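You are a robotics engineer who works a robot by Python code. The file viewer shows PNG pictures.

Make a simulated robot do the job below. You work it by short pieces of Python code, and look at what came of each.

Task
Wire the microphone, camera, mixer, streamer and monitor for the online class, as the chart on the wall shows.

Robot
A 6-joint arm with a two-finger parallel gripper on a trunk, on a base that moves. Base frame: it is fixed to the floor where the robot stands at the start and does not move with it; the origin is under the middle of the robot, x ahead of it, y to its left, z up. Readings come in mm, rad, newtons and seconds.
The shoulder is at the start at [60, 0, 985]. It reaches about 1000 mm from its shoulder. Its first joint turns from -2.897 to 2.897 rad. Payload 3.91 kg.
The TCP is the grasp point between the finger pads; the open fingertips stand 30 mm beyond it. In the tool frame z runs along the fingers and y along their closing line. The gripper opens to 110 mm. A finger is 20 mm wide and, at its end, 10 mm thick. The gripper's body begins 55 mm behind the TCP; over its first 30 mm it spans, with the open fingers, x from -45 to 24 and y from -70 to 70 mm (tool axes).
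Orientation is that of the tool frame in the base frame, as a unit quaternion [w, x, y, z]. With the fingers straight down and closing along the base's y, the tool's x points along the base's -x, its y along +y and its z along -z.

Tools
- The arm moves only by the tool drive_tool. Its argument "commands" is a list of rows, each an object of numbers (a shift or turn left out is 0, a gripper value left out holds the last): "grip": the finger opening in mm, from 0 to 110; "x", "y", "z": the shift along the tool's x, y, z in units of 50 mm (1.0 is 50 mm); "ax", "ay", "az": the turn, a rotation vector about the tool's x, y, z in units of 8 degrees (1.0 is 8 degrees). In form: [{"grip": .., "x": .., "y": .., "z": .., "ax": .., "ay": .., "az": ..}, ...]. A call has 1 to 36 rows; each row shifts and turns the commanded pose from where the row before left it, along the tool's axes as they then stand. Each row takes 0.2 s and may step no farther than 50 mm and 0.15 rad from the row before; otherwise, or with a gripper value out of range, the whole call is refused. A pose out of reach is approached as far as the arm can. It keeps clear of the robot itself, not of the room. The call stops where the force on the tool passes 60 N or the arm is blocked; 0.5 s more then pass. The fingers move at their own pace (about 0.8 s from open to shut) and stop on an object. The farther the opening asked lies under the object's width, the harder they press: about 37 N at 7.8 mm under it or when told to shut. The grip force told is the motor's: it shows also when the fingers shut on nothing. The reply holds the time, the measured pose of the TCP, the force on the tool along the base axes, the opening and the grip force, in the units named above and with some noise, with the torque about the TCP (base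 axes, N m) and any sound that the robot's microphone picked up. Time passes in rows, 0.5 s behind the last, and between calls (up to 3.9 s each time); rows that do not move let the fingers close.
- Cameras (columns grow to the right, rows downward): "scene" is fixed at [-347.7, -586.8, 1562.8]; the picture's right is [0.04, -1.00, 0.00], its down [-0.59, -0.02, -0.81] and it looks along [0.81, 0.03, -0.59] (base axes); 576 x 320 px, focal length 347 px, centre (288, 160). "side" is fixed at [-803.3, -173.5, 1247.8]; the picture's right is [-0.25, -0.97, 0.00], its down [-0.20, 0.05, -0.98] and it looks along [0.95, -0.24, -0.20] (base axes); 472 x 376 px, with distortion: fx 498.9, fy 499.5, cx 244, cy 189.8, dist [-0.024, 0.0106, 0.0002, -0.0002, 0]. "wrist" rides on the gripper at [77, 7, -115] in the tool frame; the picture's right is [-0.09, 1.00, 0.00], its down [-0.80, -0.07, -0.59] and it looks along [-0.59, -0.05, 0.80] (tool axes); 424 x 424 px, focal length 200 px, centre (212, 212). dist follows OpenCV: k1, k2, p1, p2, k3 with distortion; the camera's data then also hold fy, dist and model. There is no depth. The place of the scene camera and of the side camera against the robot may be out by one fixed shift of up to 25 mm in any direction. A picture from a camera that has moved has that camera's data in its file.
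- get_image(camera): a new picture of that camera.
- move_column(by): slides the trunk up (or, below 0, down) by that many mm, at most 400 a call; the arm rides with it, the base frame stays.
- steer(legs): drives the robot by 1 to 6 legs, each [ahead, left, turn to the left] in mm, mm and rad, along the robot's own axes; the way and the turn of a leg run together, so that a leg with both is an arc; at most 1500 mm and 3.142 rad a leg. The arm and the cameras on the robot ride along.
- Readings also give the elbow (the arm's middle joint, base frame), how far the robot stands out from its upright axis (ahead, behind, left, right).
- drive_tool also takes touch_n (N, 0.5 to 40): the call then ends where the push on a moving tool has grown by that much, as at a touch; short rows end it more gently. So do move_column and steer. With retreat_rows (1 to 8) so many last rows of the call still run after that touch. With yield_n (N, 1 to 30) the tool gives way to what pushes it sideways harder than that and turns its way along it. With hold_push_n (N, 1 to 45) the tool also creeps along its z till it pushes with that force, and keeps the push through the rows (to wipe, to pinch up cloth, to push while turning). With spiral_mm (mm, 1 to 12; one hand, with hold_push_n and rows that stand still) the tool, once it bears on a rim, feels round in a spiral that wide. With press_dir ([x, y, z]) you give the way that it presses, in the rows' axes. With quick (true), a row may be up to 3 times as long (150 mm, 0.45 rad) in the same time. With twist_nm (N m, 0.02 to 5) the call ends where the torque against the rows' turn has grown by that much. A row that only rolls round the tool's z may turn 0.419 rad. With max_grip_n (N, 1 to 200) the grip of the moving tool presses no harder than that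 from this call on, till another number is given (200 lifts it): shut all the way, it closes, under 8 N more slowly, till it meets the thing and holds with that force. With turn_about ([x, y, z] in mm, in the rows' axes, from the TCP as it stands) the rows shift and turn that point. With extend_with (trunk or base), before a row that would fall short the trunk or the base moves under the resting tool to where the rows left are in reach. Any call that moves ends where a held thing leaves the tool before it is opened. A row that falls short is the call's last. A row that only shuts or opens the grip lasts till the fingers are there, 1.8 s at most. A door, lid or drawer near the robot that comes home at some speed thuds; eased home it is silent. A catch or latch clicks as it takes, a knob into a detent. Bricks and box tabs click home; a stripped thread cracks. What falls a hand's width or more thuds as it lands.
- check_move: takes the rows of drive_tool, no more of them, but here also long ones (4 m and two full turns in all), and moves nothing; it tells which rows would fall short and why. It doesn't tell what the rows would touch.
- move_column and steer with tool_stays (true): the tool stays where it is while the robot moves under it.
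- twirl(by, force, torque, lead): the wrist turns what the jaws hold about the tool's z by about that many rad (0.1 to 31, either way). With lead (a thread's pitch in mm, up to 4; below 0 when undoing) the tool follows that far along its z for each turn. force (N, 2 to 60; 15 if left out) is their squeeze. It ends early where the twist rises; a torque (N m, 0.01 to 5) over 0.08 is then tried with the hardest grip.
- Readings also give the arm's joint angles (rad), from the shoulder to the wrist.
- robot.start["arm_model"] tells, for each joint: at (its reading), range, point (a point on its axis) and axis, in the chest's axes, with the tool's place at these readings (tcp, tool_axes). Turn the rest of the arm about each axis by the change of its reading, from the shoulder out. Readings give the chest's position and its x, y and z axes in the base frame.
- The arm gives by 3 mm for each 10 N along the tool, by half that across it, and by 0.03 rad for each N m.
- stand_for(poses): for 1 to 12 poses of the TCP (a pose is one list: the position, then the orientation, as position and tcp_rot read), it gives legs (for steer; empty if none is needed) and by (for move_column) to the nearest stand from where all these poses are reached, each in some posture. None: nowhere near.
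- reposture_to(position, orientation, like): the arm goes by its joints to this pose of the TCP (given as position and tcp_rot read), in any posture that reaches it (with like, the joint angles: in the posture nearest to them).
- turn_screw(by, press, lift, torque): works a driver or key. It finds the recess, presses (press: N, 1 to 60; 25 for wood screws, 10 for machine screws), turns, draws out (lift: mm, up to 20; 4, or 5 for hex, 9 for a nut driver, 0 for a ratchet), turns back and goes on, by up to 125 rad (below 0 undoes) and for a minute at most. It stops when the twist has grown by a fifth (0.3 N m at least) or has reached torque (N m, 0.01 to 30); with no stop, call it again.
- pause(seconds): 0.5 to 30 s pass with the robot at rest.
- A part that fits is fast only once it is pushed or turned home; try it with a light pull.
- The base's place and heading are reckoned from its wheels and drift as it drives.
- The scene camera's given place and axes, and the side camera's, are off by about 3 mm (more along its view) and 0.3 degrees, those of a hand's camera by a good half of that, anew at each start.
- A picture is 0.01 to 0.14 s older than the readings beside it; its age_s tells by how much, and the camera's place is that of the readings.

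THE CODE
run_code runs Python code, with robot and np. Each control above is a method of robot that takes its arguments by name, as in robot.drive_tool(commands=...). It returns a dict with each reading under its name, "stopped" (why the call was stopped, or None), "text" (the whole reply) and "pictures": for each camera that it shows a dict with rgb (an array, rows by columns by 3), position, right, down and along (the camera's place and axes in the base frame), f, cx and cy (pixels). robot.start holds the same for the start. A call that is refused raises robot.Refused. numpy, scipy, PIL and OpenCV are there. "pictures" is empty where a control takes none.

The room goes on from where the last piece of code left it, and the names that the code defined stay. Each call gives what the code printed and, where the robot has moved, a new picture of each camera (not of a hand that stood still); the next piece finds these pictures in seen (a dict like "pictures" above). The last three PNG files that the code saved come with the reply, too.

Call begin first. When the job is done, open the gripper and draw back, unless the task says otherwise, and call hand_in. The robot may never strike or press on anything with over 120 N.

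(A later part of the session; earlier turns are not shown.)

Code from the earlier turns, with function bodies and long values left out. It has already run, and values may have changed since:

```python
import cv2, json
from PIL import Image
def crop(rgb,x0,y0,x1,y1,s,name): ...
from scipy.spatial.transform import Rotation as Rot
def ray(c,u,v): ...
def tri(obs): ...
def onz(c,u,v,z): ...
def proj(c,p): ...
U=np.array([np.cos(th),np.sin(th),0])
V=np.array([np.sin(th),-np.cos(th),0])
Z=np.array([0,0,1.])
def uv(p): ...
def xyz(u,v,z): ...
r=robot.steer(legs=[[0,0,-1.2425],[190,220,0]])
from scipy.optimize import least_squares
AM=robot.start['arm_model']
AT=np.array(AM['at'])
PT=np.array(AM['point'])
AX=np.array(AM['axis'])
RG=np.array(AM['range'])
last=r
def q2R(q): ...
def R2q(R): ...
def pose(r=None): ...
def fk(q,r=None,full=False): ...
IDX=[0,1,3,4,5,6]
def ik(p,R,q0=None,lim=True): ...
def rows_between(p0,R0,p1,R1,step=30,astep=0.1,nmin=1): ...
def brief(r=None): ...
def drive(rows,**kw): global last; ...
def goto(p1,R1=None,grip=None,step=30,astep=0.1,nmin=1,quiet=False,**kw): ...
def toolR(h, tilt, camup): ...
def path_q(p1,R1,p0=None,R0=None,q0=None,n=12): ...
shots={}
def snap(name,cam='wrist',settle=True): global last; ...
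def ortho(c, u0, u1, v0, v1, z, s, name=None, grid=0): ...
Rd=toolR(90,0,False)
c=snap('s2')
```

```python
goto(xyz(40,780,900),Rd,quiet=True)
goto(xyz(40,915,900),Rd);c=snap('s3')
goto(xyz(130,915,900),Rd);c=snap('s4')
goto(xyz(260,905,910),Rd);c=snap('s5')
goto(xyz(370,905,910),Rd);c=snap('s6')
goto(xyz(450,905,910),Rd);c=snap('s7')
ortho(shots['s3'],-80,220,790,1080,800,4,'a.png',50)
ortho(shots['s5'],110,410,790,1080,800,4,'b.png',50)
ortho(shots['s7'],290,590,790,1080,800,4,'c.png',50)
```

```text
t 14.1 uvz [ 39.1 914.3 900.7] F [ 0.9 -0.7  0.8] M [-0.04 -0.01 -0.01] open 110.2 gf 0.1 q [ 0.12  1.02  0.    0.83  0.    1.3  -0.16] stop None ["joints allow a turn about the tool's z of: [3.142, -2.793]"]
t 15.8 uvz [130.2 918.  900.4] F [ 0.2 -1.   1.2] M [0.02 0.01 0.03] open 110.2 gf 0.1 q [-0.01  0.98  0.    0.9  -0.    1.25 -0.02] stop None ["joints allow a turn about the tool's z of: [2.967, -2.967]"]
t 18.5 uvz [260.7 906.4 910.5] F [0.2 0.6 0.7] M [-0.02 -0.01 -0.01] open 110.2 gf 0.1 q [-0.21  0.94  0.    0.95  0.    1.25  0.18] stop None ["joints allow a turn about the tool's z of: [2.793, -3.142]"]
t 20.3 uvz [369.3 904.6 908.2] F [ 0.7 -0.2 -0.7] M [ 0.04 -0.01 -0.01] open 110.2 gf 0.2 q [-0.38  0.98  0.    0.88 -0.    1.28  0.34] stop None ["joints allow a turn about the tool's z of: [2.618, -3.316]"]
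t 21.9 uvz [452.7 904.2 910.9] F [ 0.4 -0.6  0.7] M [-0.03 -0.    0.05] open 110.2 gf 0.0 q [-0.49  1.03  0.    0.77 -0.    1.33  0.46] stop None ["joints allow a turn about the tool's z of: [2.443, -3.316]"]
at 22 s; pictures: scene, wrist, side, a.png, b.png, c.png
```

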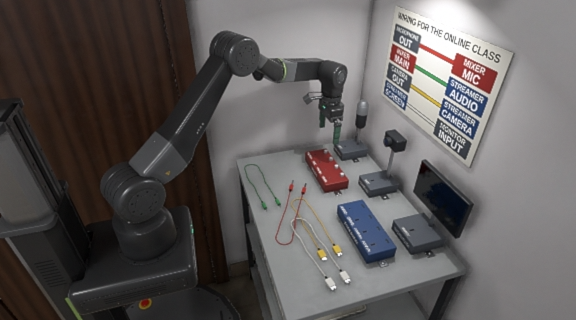

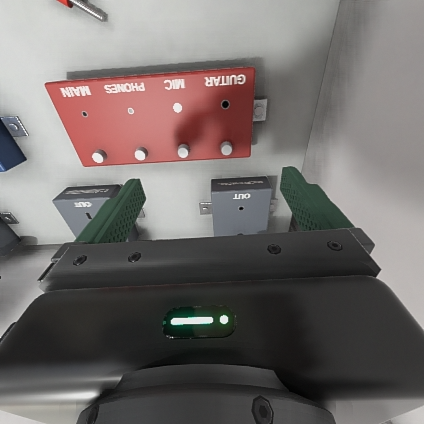

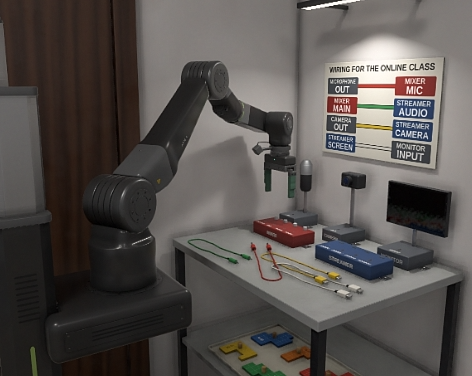

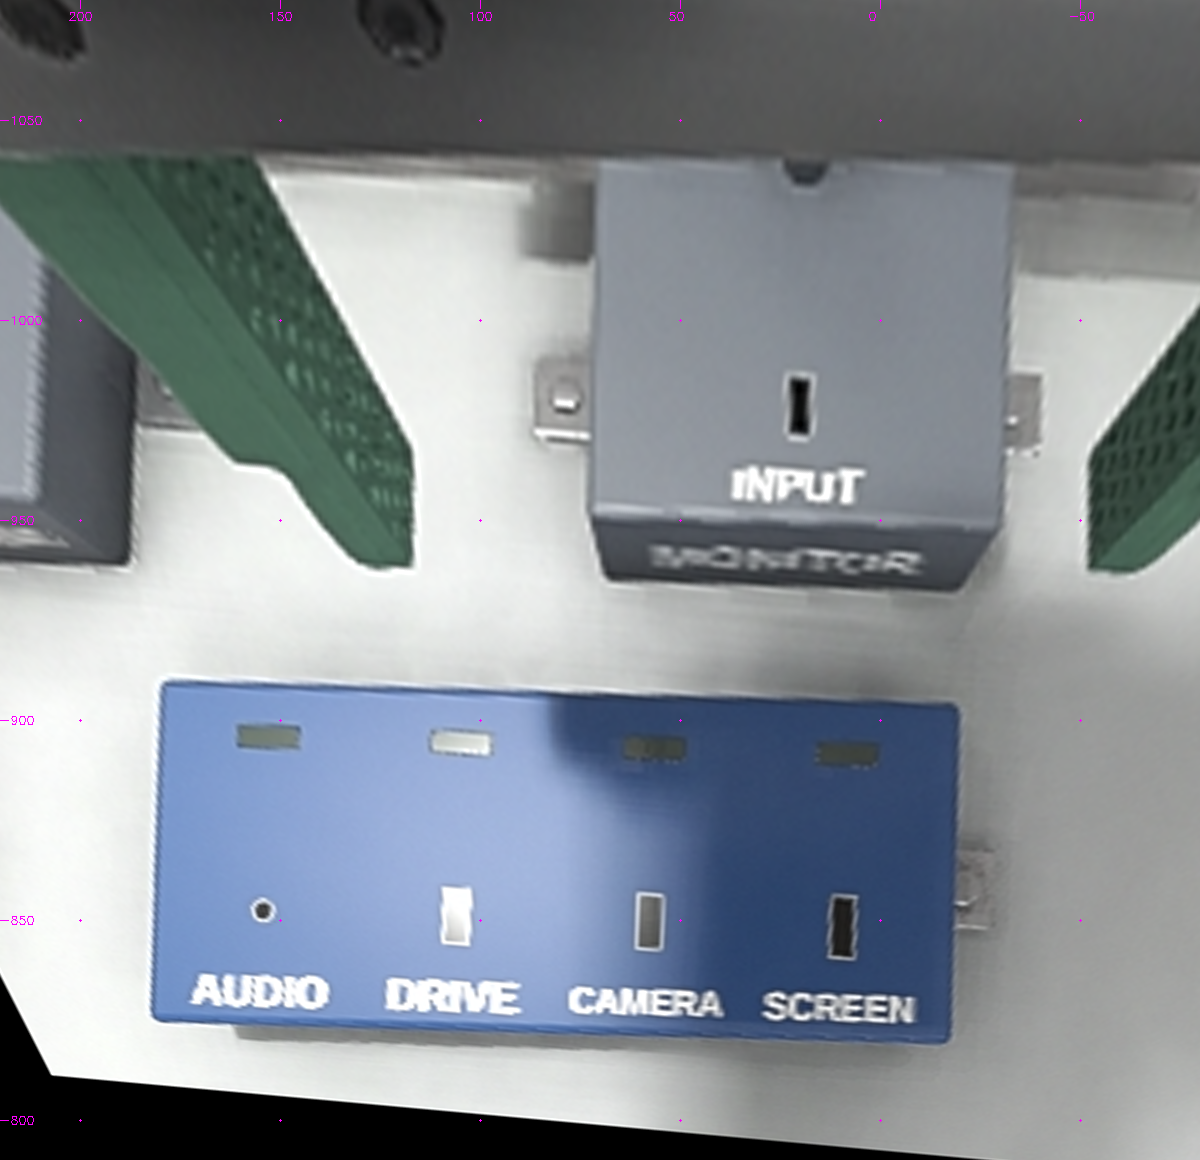

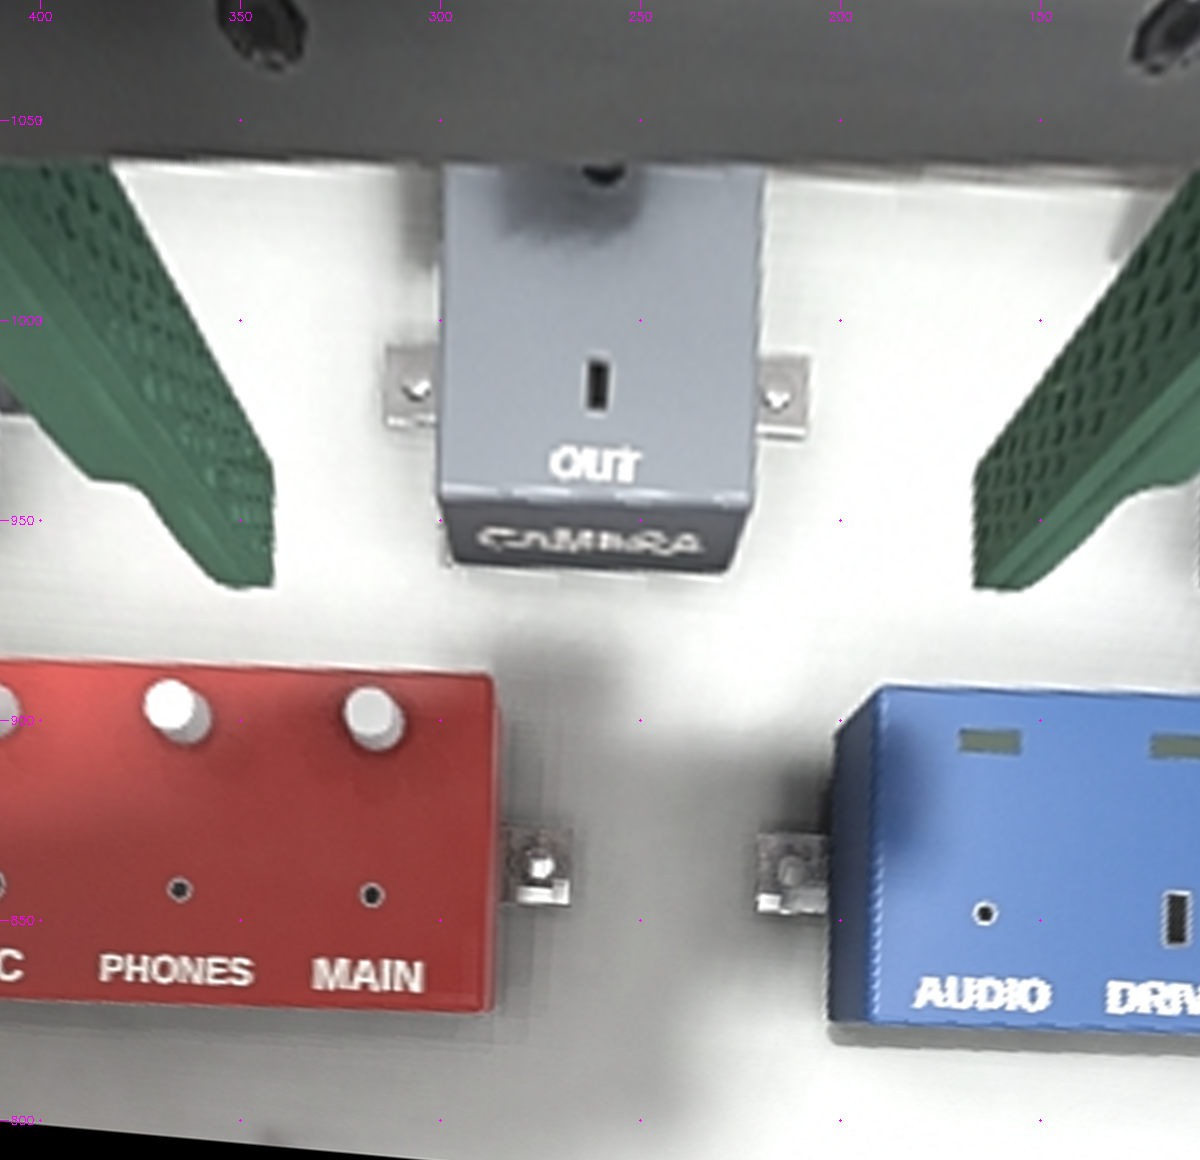

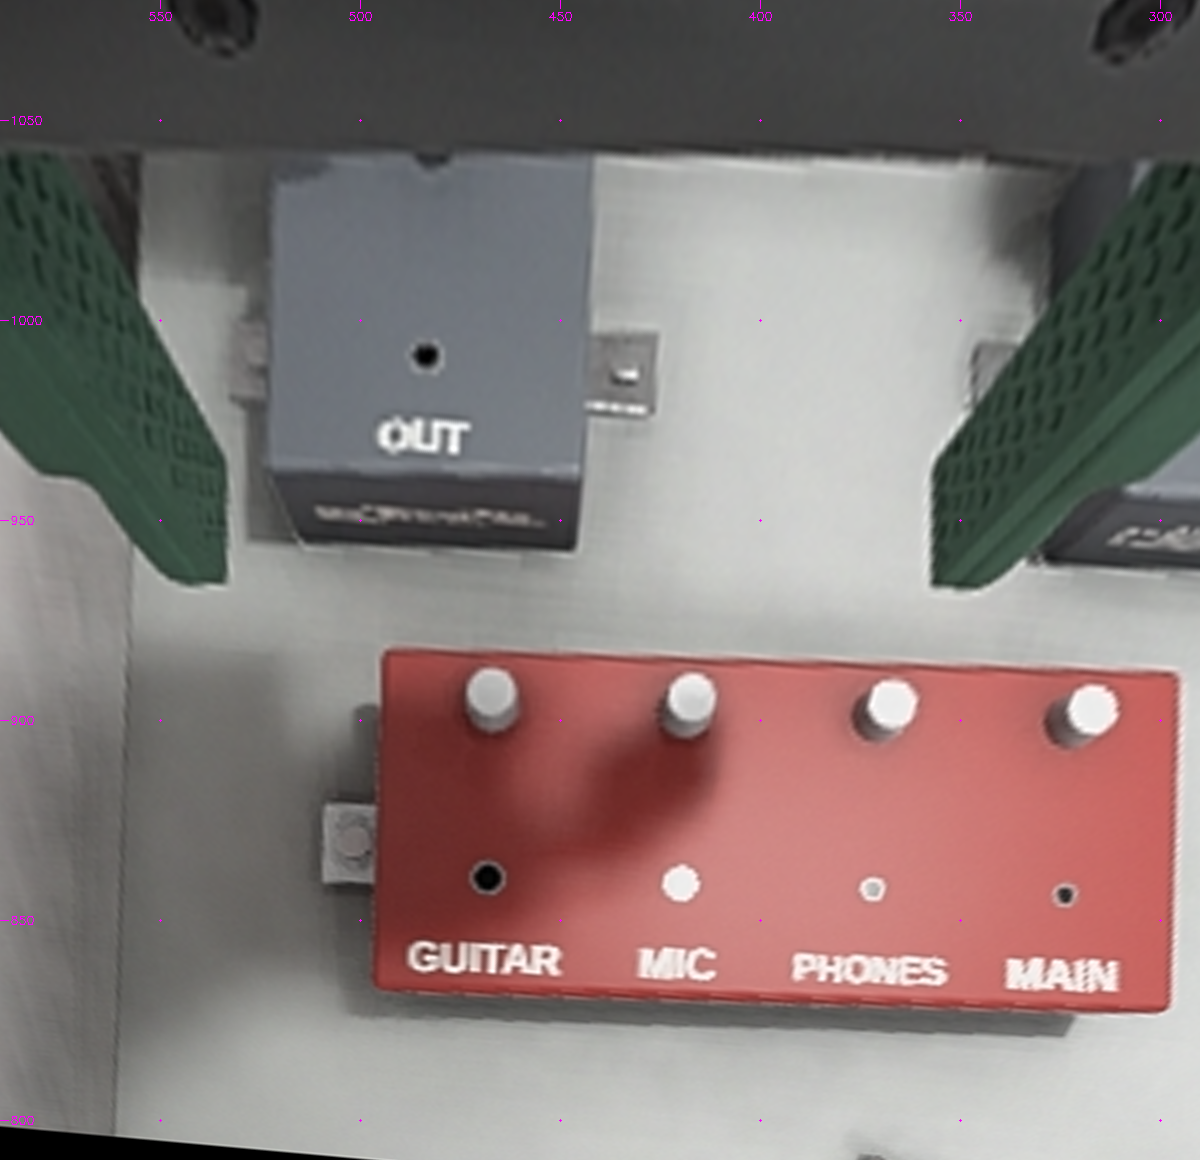

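```python
def o2p(c,u1,v1,z,s,x,y): return proj(c,xyz(u1-x/s,v1-y/s,z))
ims=[ortho(shots['s4'],-20,280,800,1020,800,4,'a.png',50),ortho(shots['s6'],230,530,800,1020,800,4,'b.png',50)]
obs={'AUDIO':[('s3',220,262.5,910),('s5',410,985.5,913)],'DRIVE':[('s3',220,456,916),('s5',410,1177,919)],'MAIN':[('s5',410,371.5,895),('s7',590,1065,894.5)],'PHONES':[('s5',410,179,889.5),('s7',590,873,889)]}
for k,o in obs.items():
    p,e=tri([(shots[n],*o2p(shots[n],u1,1080,800,4,x,y)) for n,u1,x,y in o]);print(k,uv(p),e)
for n,c in shots.items():
    p,R=c['tcp'];print(n,R.T@(c['position']-p),R.T@c['along'],R.T@c['right'])
```

```text
AUDIO [159.213 852.983 790.518] [0.22, 0.22]
DRIVE [108.892 851.471 789.905] [0.21, 0.21]
MAIN [318.929 857.38  791.875] [0.1, 0.1]
PHONES [368.729 858.778 792.058] [0.1, 0.1]
s1 [  77.163    5.97  -113.8  ] [-0.592 -0.052  0.805] [-0.09   0.996 -0.002]
s2 [  77.608    5.593 -115.4  ] [-0.592 -0.052  0.804] [-0.089  0.996 -0.001]
s3 [  78.262    4.832 -115.503] [-0.592 -0.054  0.804] [-0.089  0.996  0.001]
s4 [  78.219    7.583 -113.231] [-0.592 -0.051  0.804] [-0.089  0.996 -0.002]
s5 [  78.351    6.09  -112.861] [-0.592 -0.054  0.804] [-0.089  0.996  0.001]
s6 [  78.07     5.361 -112.86 ] [-0.593 -0.052  0.803] [-0.088  0.996 -0.001]
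s7 [  77.587    4.773 -114.185] [-0.591 -0.055  0.805] [-0.09   0.996  0.002]
at 22 s; pictures: a.png, b.png
```

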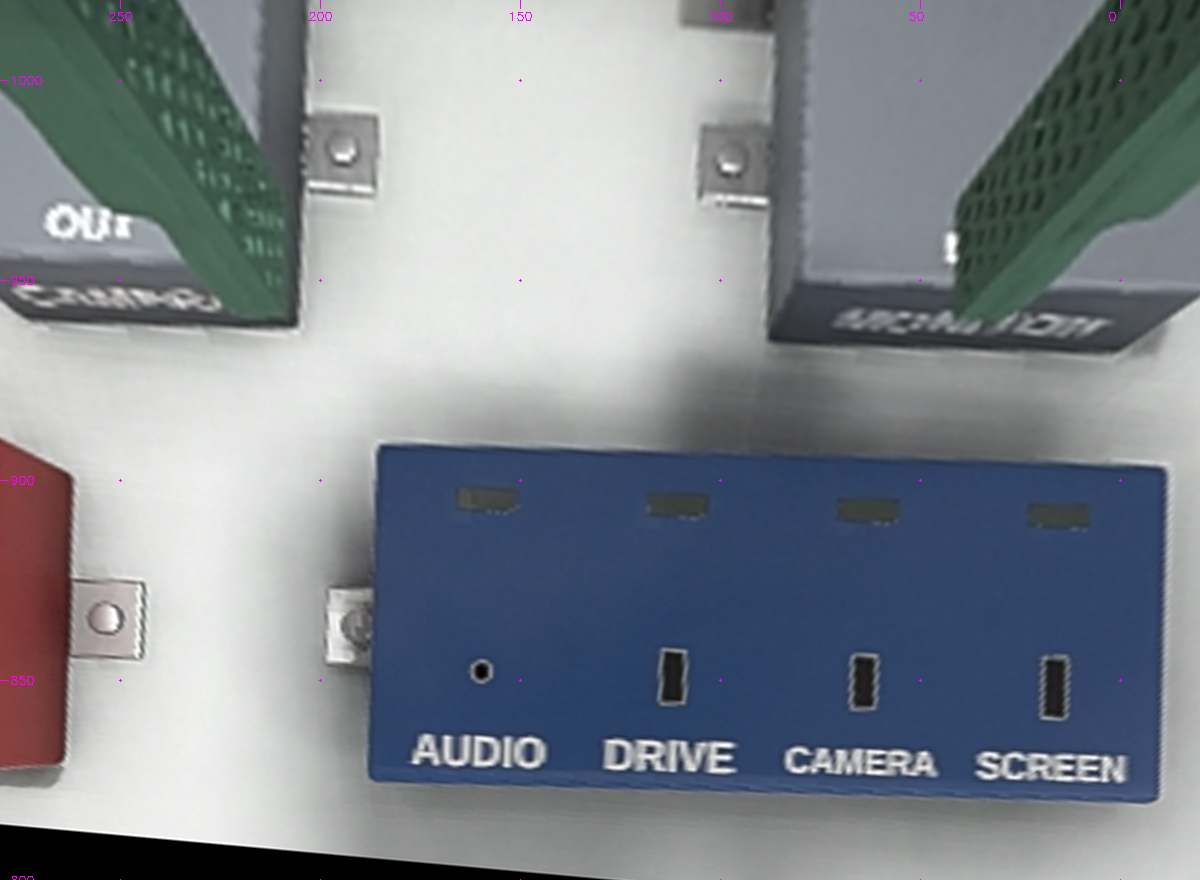

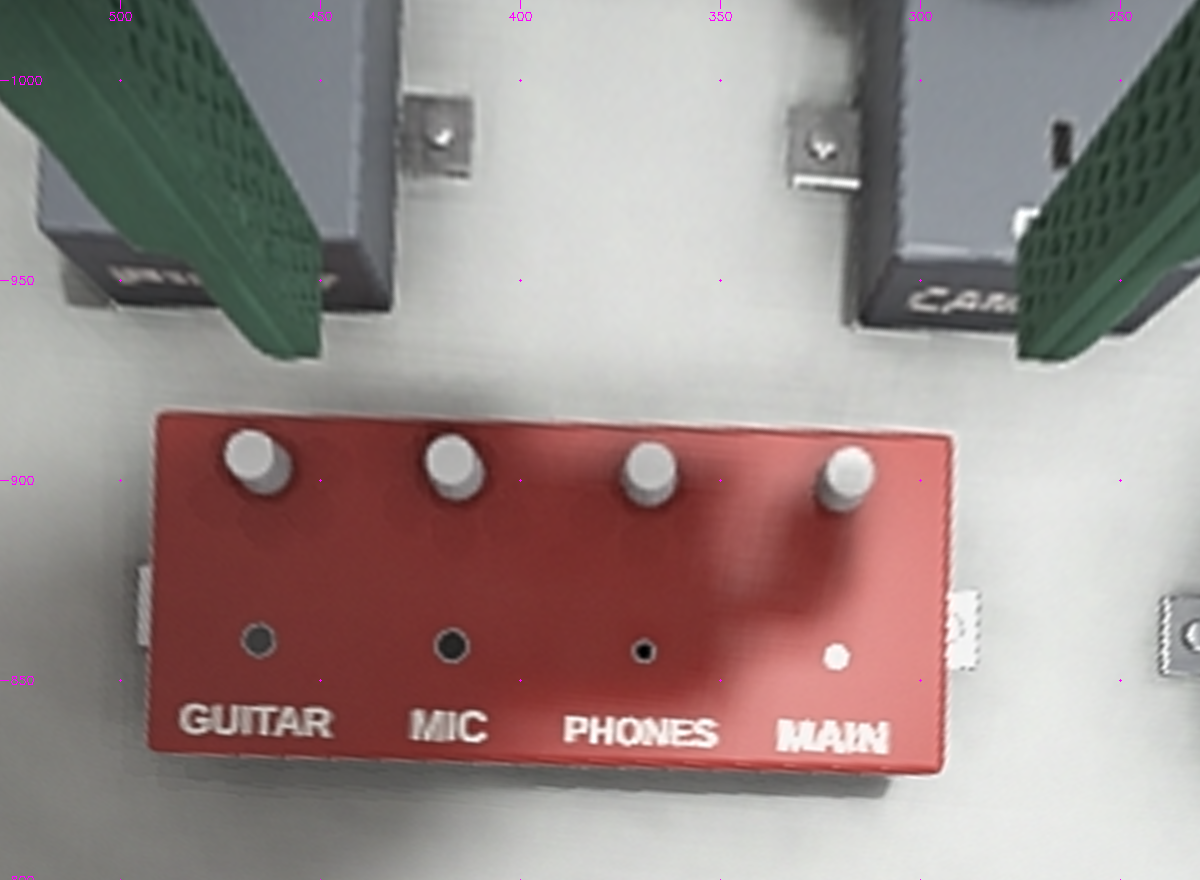

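```python
th=np.radians(17.2)
U=np.array([np.cos(th),np.sin(th),0]);V=np.array([np.sin(th),-np.cos(th),0])
def camRm(c):
    M=np.stack([c['right'],c['down'],c['along']],1);u_,s_,vt=np.linalg.svd(M);return u_@vt
mount_samples=[]
def add_mount(c):
    p,R=c['tcp'];mount_samples.append((R.T@(c['position']-p),R.T@camRm(c)))
for c in shots.values(): add_mount(c)
def snap(name,cam='wrist',settle=True):
    global last
    if settle: last=robot.pause(seconds=0.5)
    r=robot.get_image(camera=cam);c=dict(r['pictures'][cam]);c['tcp']=pose(r) if 'position' in r else pose();c['opening']=r.get('opening');shots[name]=c
    if cam=='wrist': add_mount(c)
    return c
for i in range(25): c=snap('tmp',settle=False)
print(np.array([m[0] for m in mount_samples[-25:]]).std(0),np.array([m[0] for m in mount_samples]).mean(0))
print(c['position'],shots['s7']['position'])
R45=toolR(90,35,False)
goto(xyz(400,840,930),toolR(90,0,False),quiet=True)
goto(xyz(380,900,900),R45);c=snap('v1');crop(c['rgb'],0,0,424,250,3,'a.png')
goto(xyz(160,900,900),R45);c=snap('v2');crop(c['rgb'],0,0,424,250,3,'b.png')
goto(xyz(0,900,900),R45);c=snap('v3');crop(c['rgb'],0,0,424,250,3,'c.png')
```

```text
[0. 0. 0.] [  77.654    4.985 -114.139]
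[ 699.  -634.5 1024.5] [ 699.  -634.5 1024.5]
t 25.7 uvz [380.8 899.3 899.1] F [ 0.4 -0.2 -0.2] M [0.   0.   0.03] open 110.2 gf 0.0 q [-0.4   0.83  0.    1.46 -0.68  0.35  0.98] stop None ["joints allow a turn about the tool's z of: [2.094, -4.014]"]
t 28.2 uvz [157.5 900.7 899.7] F [-0.3 -0.2 -0.4] M [-0.03  0.02  0.02] open 110.2 gf 0.0 q [-0.02  0.79  0.    1.43 -0.02  0.32  0.02] stop None ["joints allow a turn about the tool's z of: [2.967, -2.967]"]
t 30.3 uvz [  2.1 899.1 898.2] F [ 0.4  0.2 -0.5] M [-0.03 -0.01 -0.01] open 110.2 gf 0.1 q [ 0.27  0.84  0.    1.24  0.34  0.49 -0.53] stop None ["joints allow a turn about the tool's z of: [3.491, -2.443]"]
at 31 s; pictures: scene, wrist, side, a.png, b.png, c.png
```

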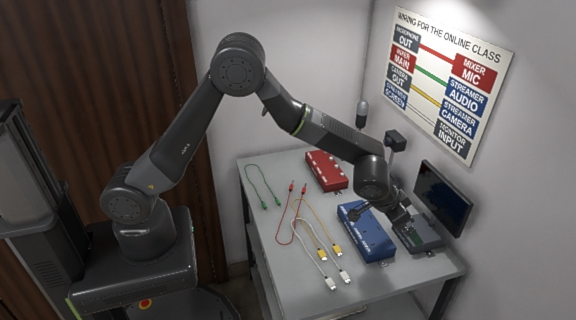

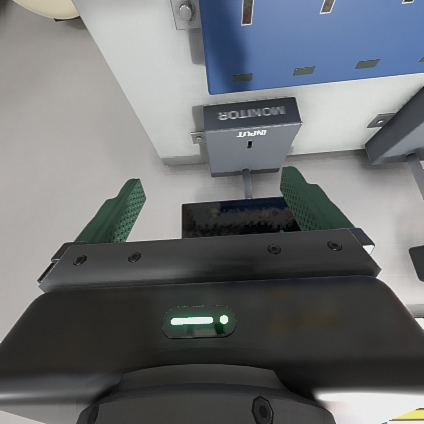

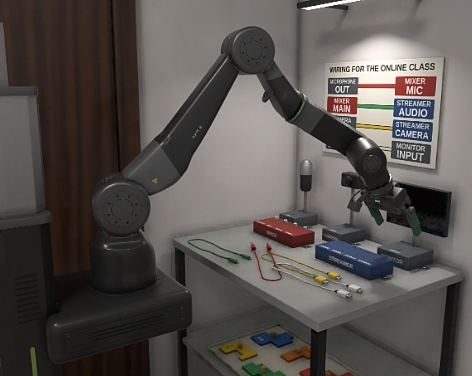

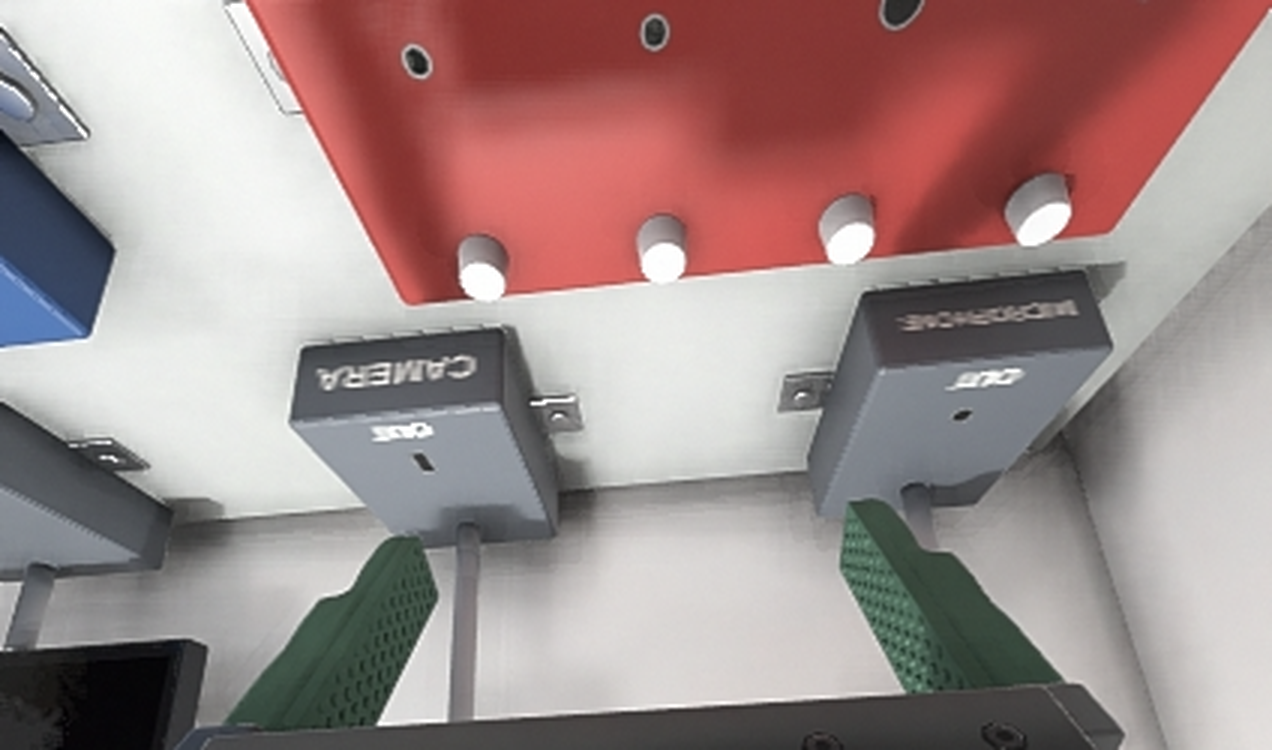

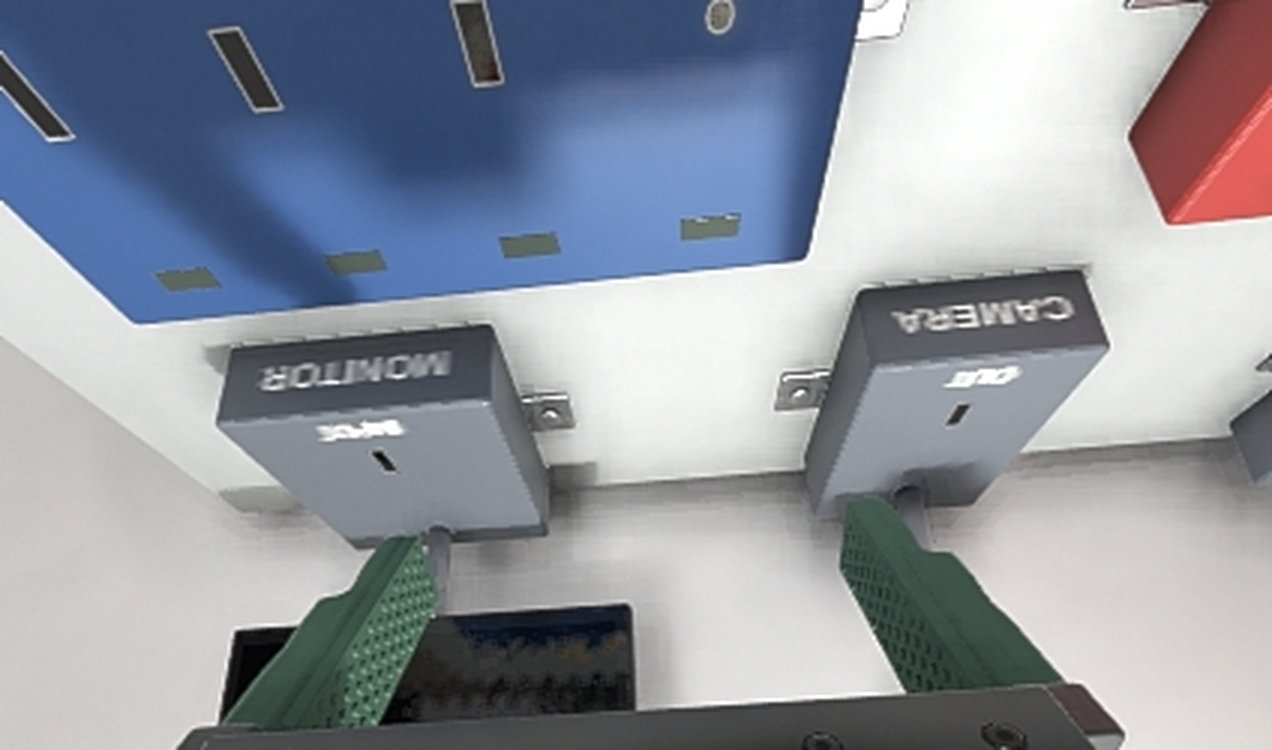

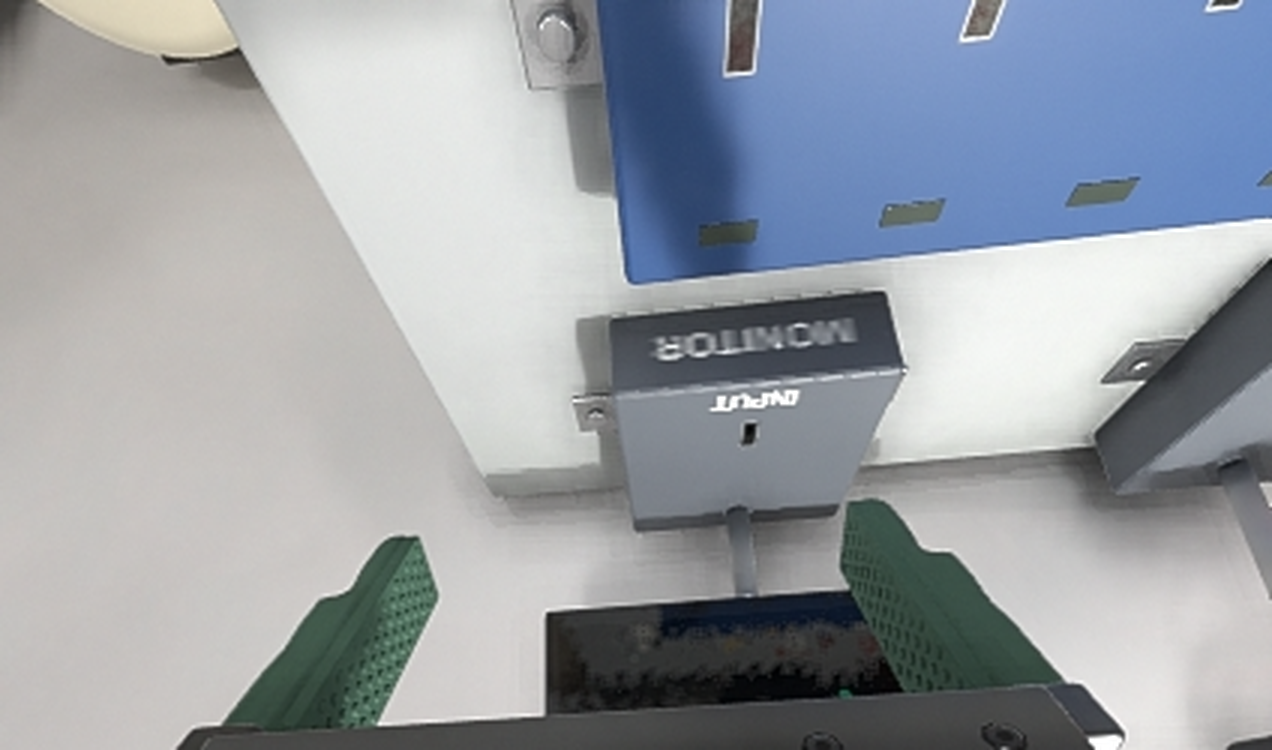

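```python
del mount_samples[7:32]
def T(*a): 
    p,e=tri([(shots[n],x/3,y/3) for n,x,y in a]);return uv(p),e
print('scrBL',T(('v2',235,631),('v3',546,613)))
print('scrBR',T(('v2',631,604),('v1',190,640)))
print('monIN',T(('v2',384.5,461),('v3',749.5,433.5)))
print('camOUT',T(('v1',424,461.5),('v2',958,414)))
print('mon post',T(('v2',437,529),('v3',737,509),('v1',40,565)))
print('cam post',T(('v2',905,489),('v1',466,526)))
print('tableBR',T(('v2',220,492),('v3',484,476)))
cp=[];tp=[]
for i in range(10):
    c=snap('tmp');cp.append(np.r_[c['position'],c['along'],c['right']]);tp.append(c['tcp'][0])
print(np.array(cp));print(np.array(tp))
print(np.array([m[0] for m in mount_samples]).mean(0))
```

```text
scrBL (array([ -50.635, 1038.51 ,  840.915]), [0.35, 0.35])
scrBR (array([ 147.617, 1038.053,  842.288]), [0.48, 0.48])
monIN (array([ 48.047, 982.38 , 789.872]), [0.47, 0.47])
camOUT (array([287.733, 981.987, 791.26 ]), [0.01, 0.01])
mon post (array([  47.71 , 1042.929,  789.986]), [0.33, 0.54, 0.53])
cam post (array([ 286.347, 1038.497,  790.741]), [0.23, 0.23])
tableBR (array([ -90.812, 1058.082,  745.484]), [0.08, 0.08])
[[ 235.6   -732.3    948.1      0.227   -0.919   -0.324    0.974    0.222    0.051]
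 [ 235.6   -732.3    948.1      0.227   -0.919   -0.324    0.974    0.222    0.051]
 [ 235.6   -732.3    948.1      0.227   -0.919   -0.324    0.974    0.222    0.051]
 [ 235.6   -732.3    948.1      0.227   -0.919   -0.324    0.974    0.222    0.051]
 [ 235.6   -732.3    948.1      0.227   -0.919   -0.324    0.974    0.222    0.051]
 [ 235.6   -732.3    948.1      0.227   -0.919   -0.324    0.974    0.222    0.051]
 [ 235.6   -732.3    948.1      0.227   -0.919   -0.324    0.974    0.222    0.051]
 [ 235.6   -732.3    948.1      0.227   -0.919   -0.324    0.974    0.222    0.051]
 [ 235.6   -732.3    948.1      0.227   -0.919   -0.324    0.974    0.222    0.051]
 [ 235.6   -732.3    948.1      0.227   -0.919   -0.324    0.974    0.222    0.051]]
[[ 267.7 -857.6  898.4]
 [ 267.7 -857.7  898.4]
 [ 267.7 -857.7  898.4]
 [ 267.7 -857.7  898.4]
 [ 267.7 -857.7  898.4]
 [ 267.7 -857.7  898.4]
 [ 267.7 -857.7  898.4]
 [ 267.7 -857.7  898.4]
 [ 267.7 -857.7  898.4]
 [ 267.7 -857.7  898.5]]
[  77.961    5.803 -114.281]
at 36 s; pictures: scene, wrist, side
```

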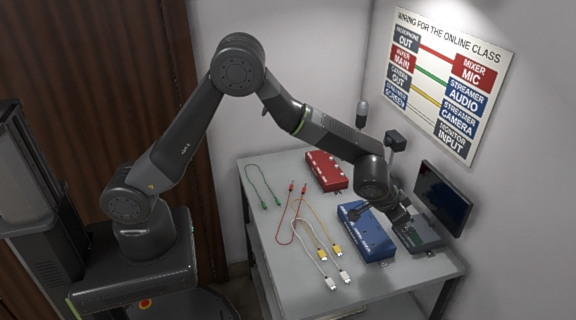

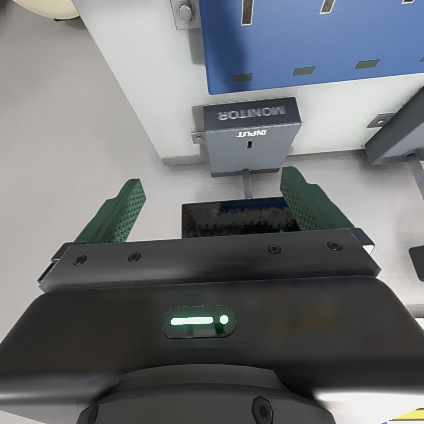

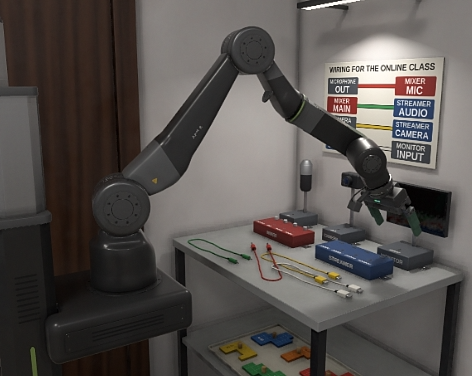

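```python
goto(xyz(150,760,900),toolR(90,15,False),quiet=True)
goto(xyz(200,765,830),toolR(90,15,False));c=snap('x1');crop(c['rgb'],0,0,424,250,3,'a.png')
ortho(c,130,290,610,740,753,8,'b.png',50)
goto(xyz(40,775,830),toolR(90,15,False));c=snap('x2');crop(c['rgb'],0,0,424,250,3,'c.png')
```

```text
t 38.7 uvz [198.2 764.1 829.7] F [ 0.2  0.9 -0.5] M [ 0.02 -0.    0.04] open 110.2 gf 0.0 q [-0.1   0.75  0.    1.69 -0.04  0.44  0.13] stop None ["joints allow a turn about the tool's z of: [2.793, -3.142]"]
t 41.4 uvz [ 41.6 776.1 831.7] F [-0.1 -0.  -0.2] M [-0.03  0.    0.02] open 110.2 gf 0.2 q [ 0.22  0.8   0.    1.53  0.11  0.56 -0.31] stop None ["joints allow a turn about the tool's z of: [3.316, -2.618]"]
at 42 s; pictures: scene, wrist, side, a.png, b.png, c.png
```

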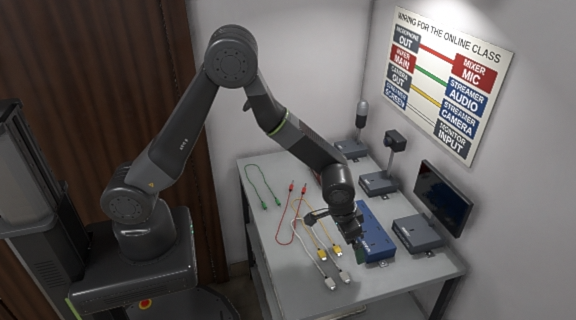

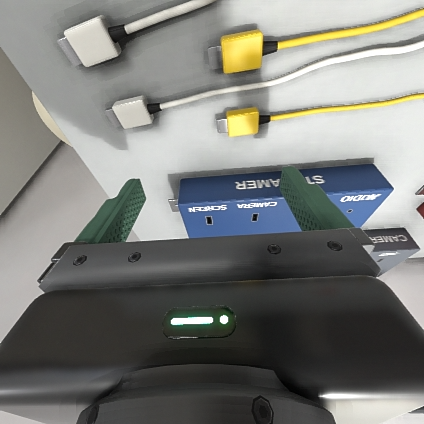

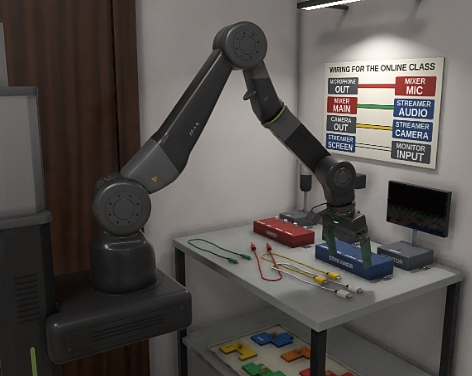

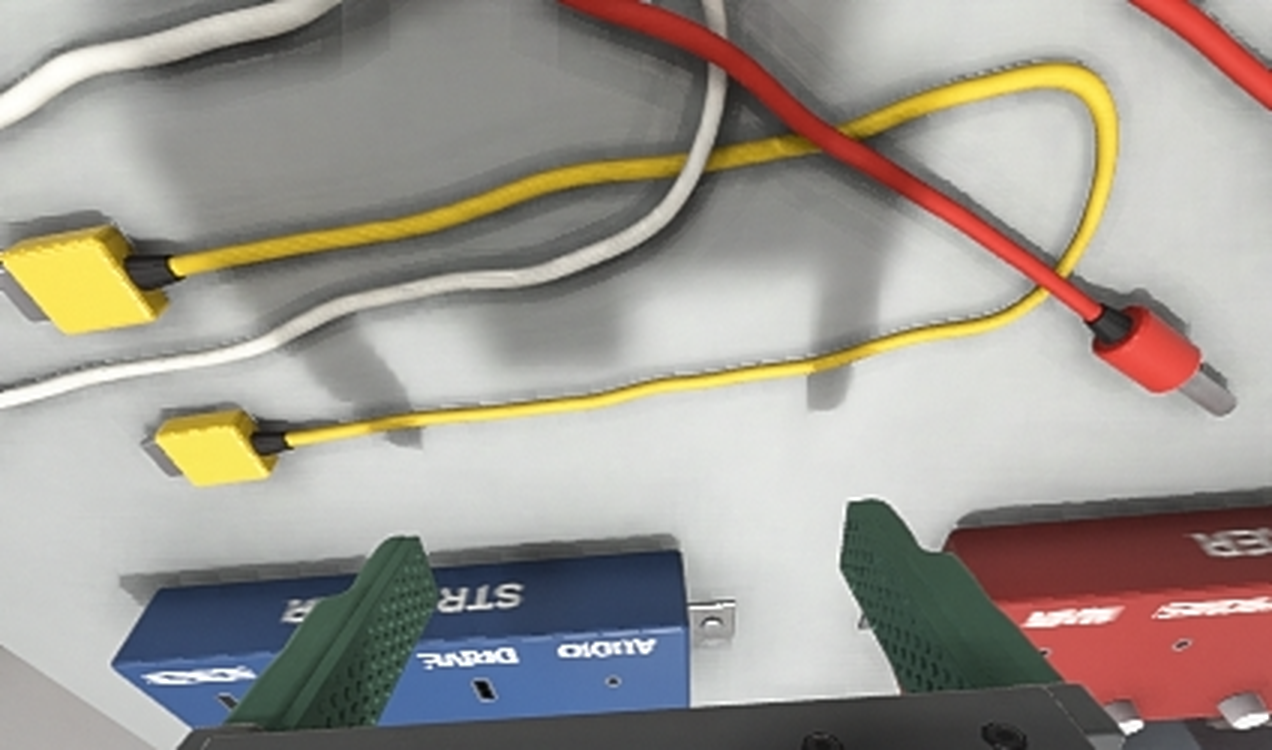

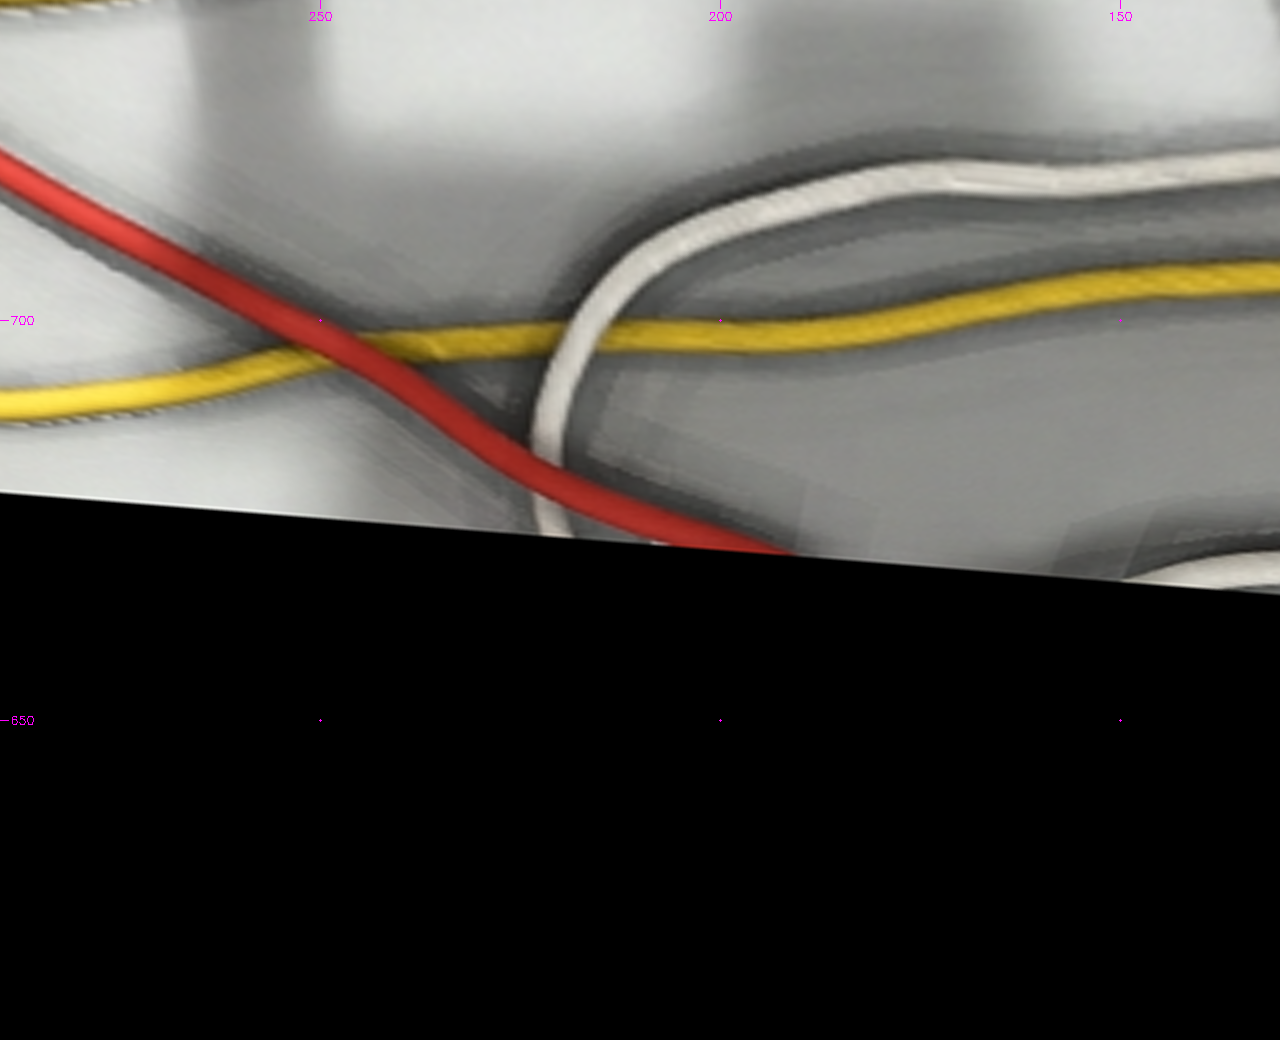

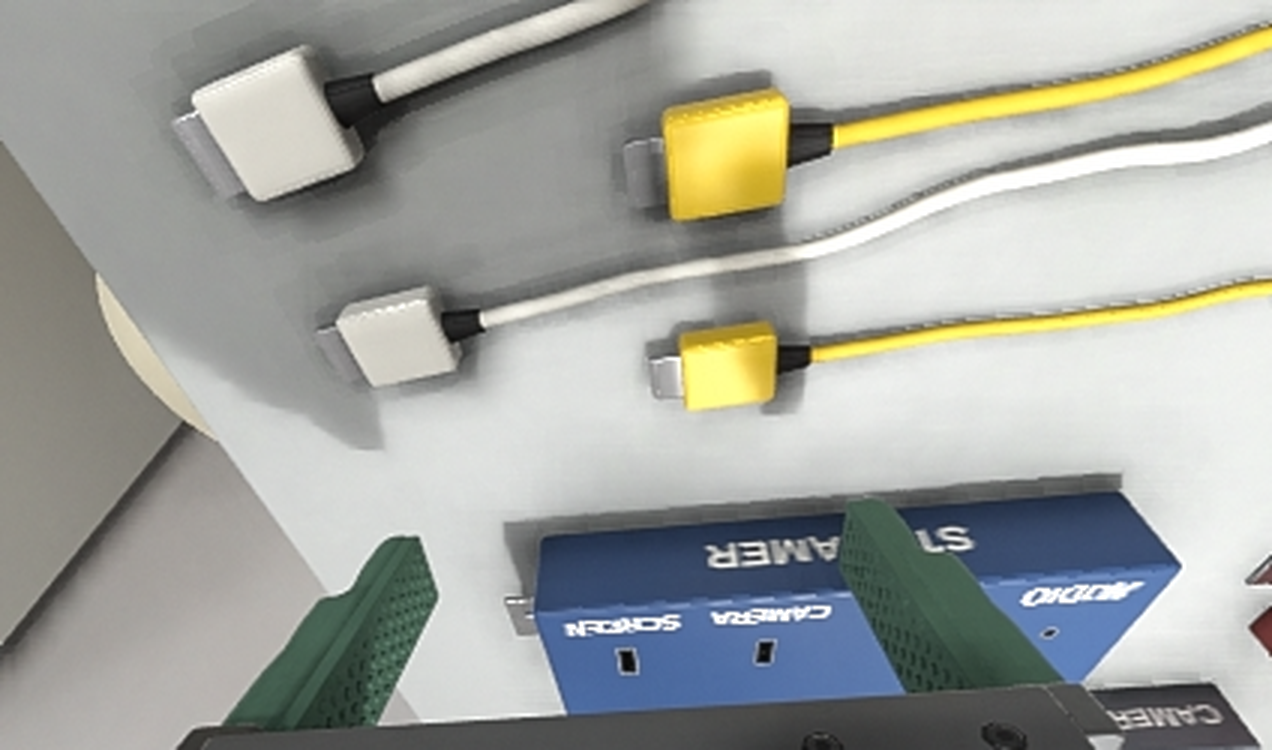

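```python
goto(xyz(200,715,830),toolR(90,15,False));c=snap('x3');crop(c['rgb'],0,0,424,250,3,'a.png')
goto(xyz(330,700,830),toolR(90,15,False));c=snap('x4');crop(c['rgb'],0,0,424,250,3,'b.png')
goto(xyz(360,765,830),toolR(90,15,False));c=snap('x5');crop(c['rgb'],0,0,424,250,3,'c.png')
```

```text
t 44.0 uvz [200.2 714.  827.8] F [ 0.2 -0.7  0.2] M [0.02 0.01 0.01] open 110.2 gf 0.0 q [-0.13  0.69  0.    1.86 -0.12  0.33  0.22] stop None ["joints allow a turn about the tool's z of: [2.793, -3.142]"]
t 46.2 uvz [330.  699.6 831.5] F [-0.1  0.3 -0.8] M [-0.02  0.02  0.01] open 110.2 gf 0.2 q [-0.44  0.69  0.    1.88 -0.33  0.35  0.73] stop None ["joints allow a turn about the tool's z of: [2.269, -3.665]"]
t 47.8 uvz [359.5 764.4 830.6] F [-0.5  0.4  0. ] M [ 0.03 -0.04 -0.01] open 110.2 gf 0.1 q [-0.44  0.78  0.    1.66 -0.24  0.48  0.64] stop None ["joints allow a turn about the tool's z of: [2.269, -3.665]"]
at 48 s; pictures: scene, wrist, side, a.png, b.png, c.png
```

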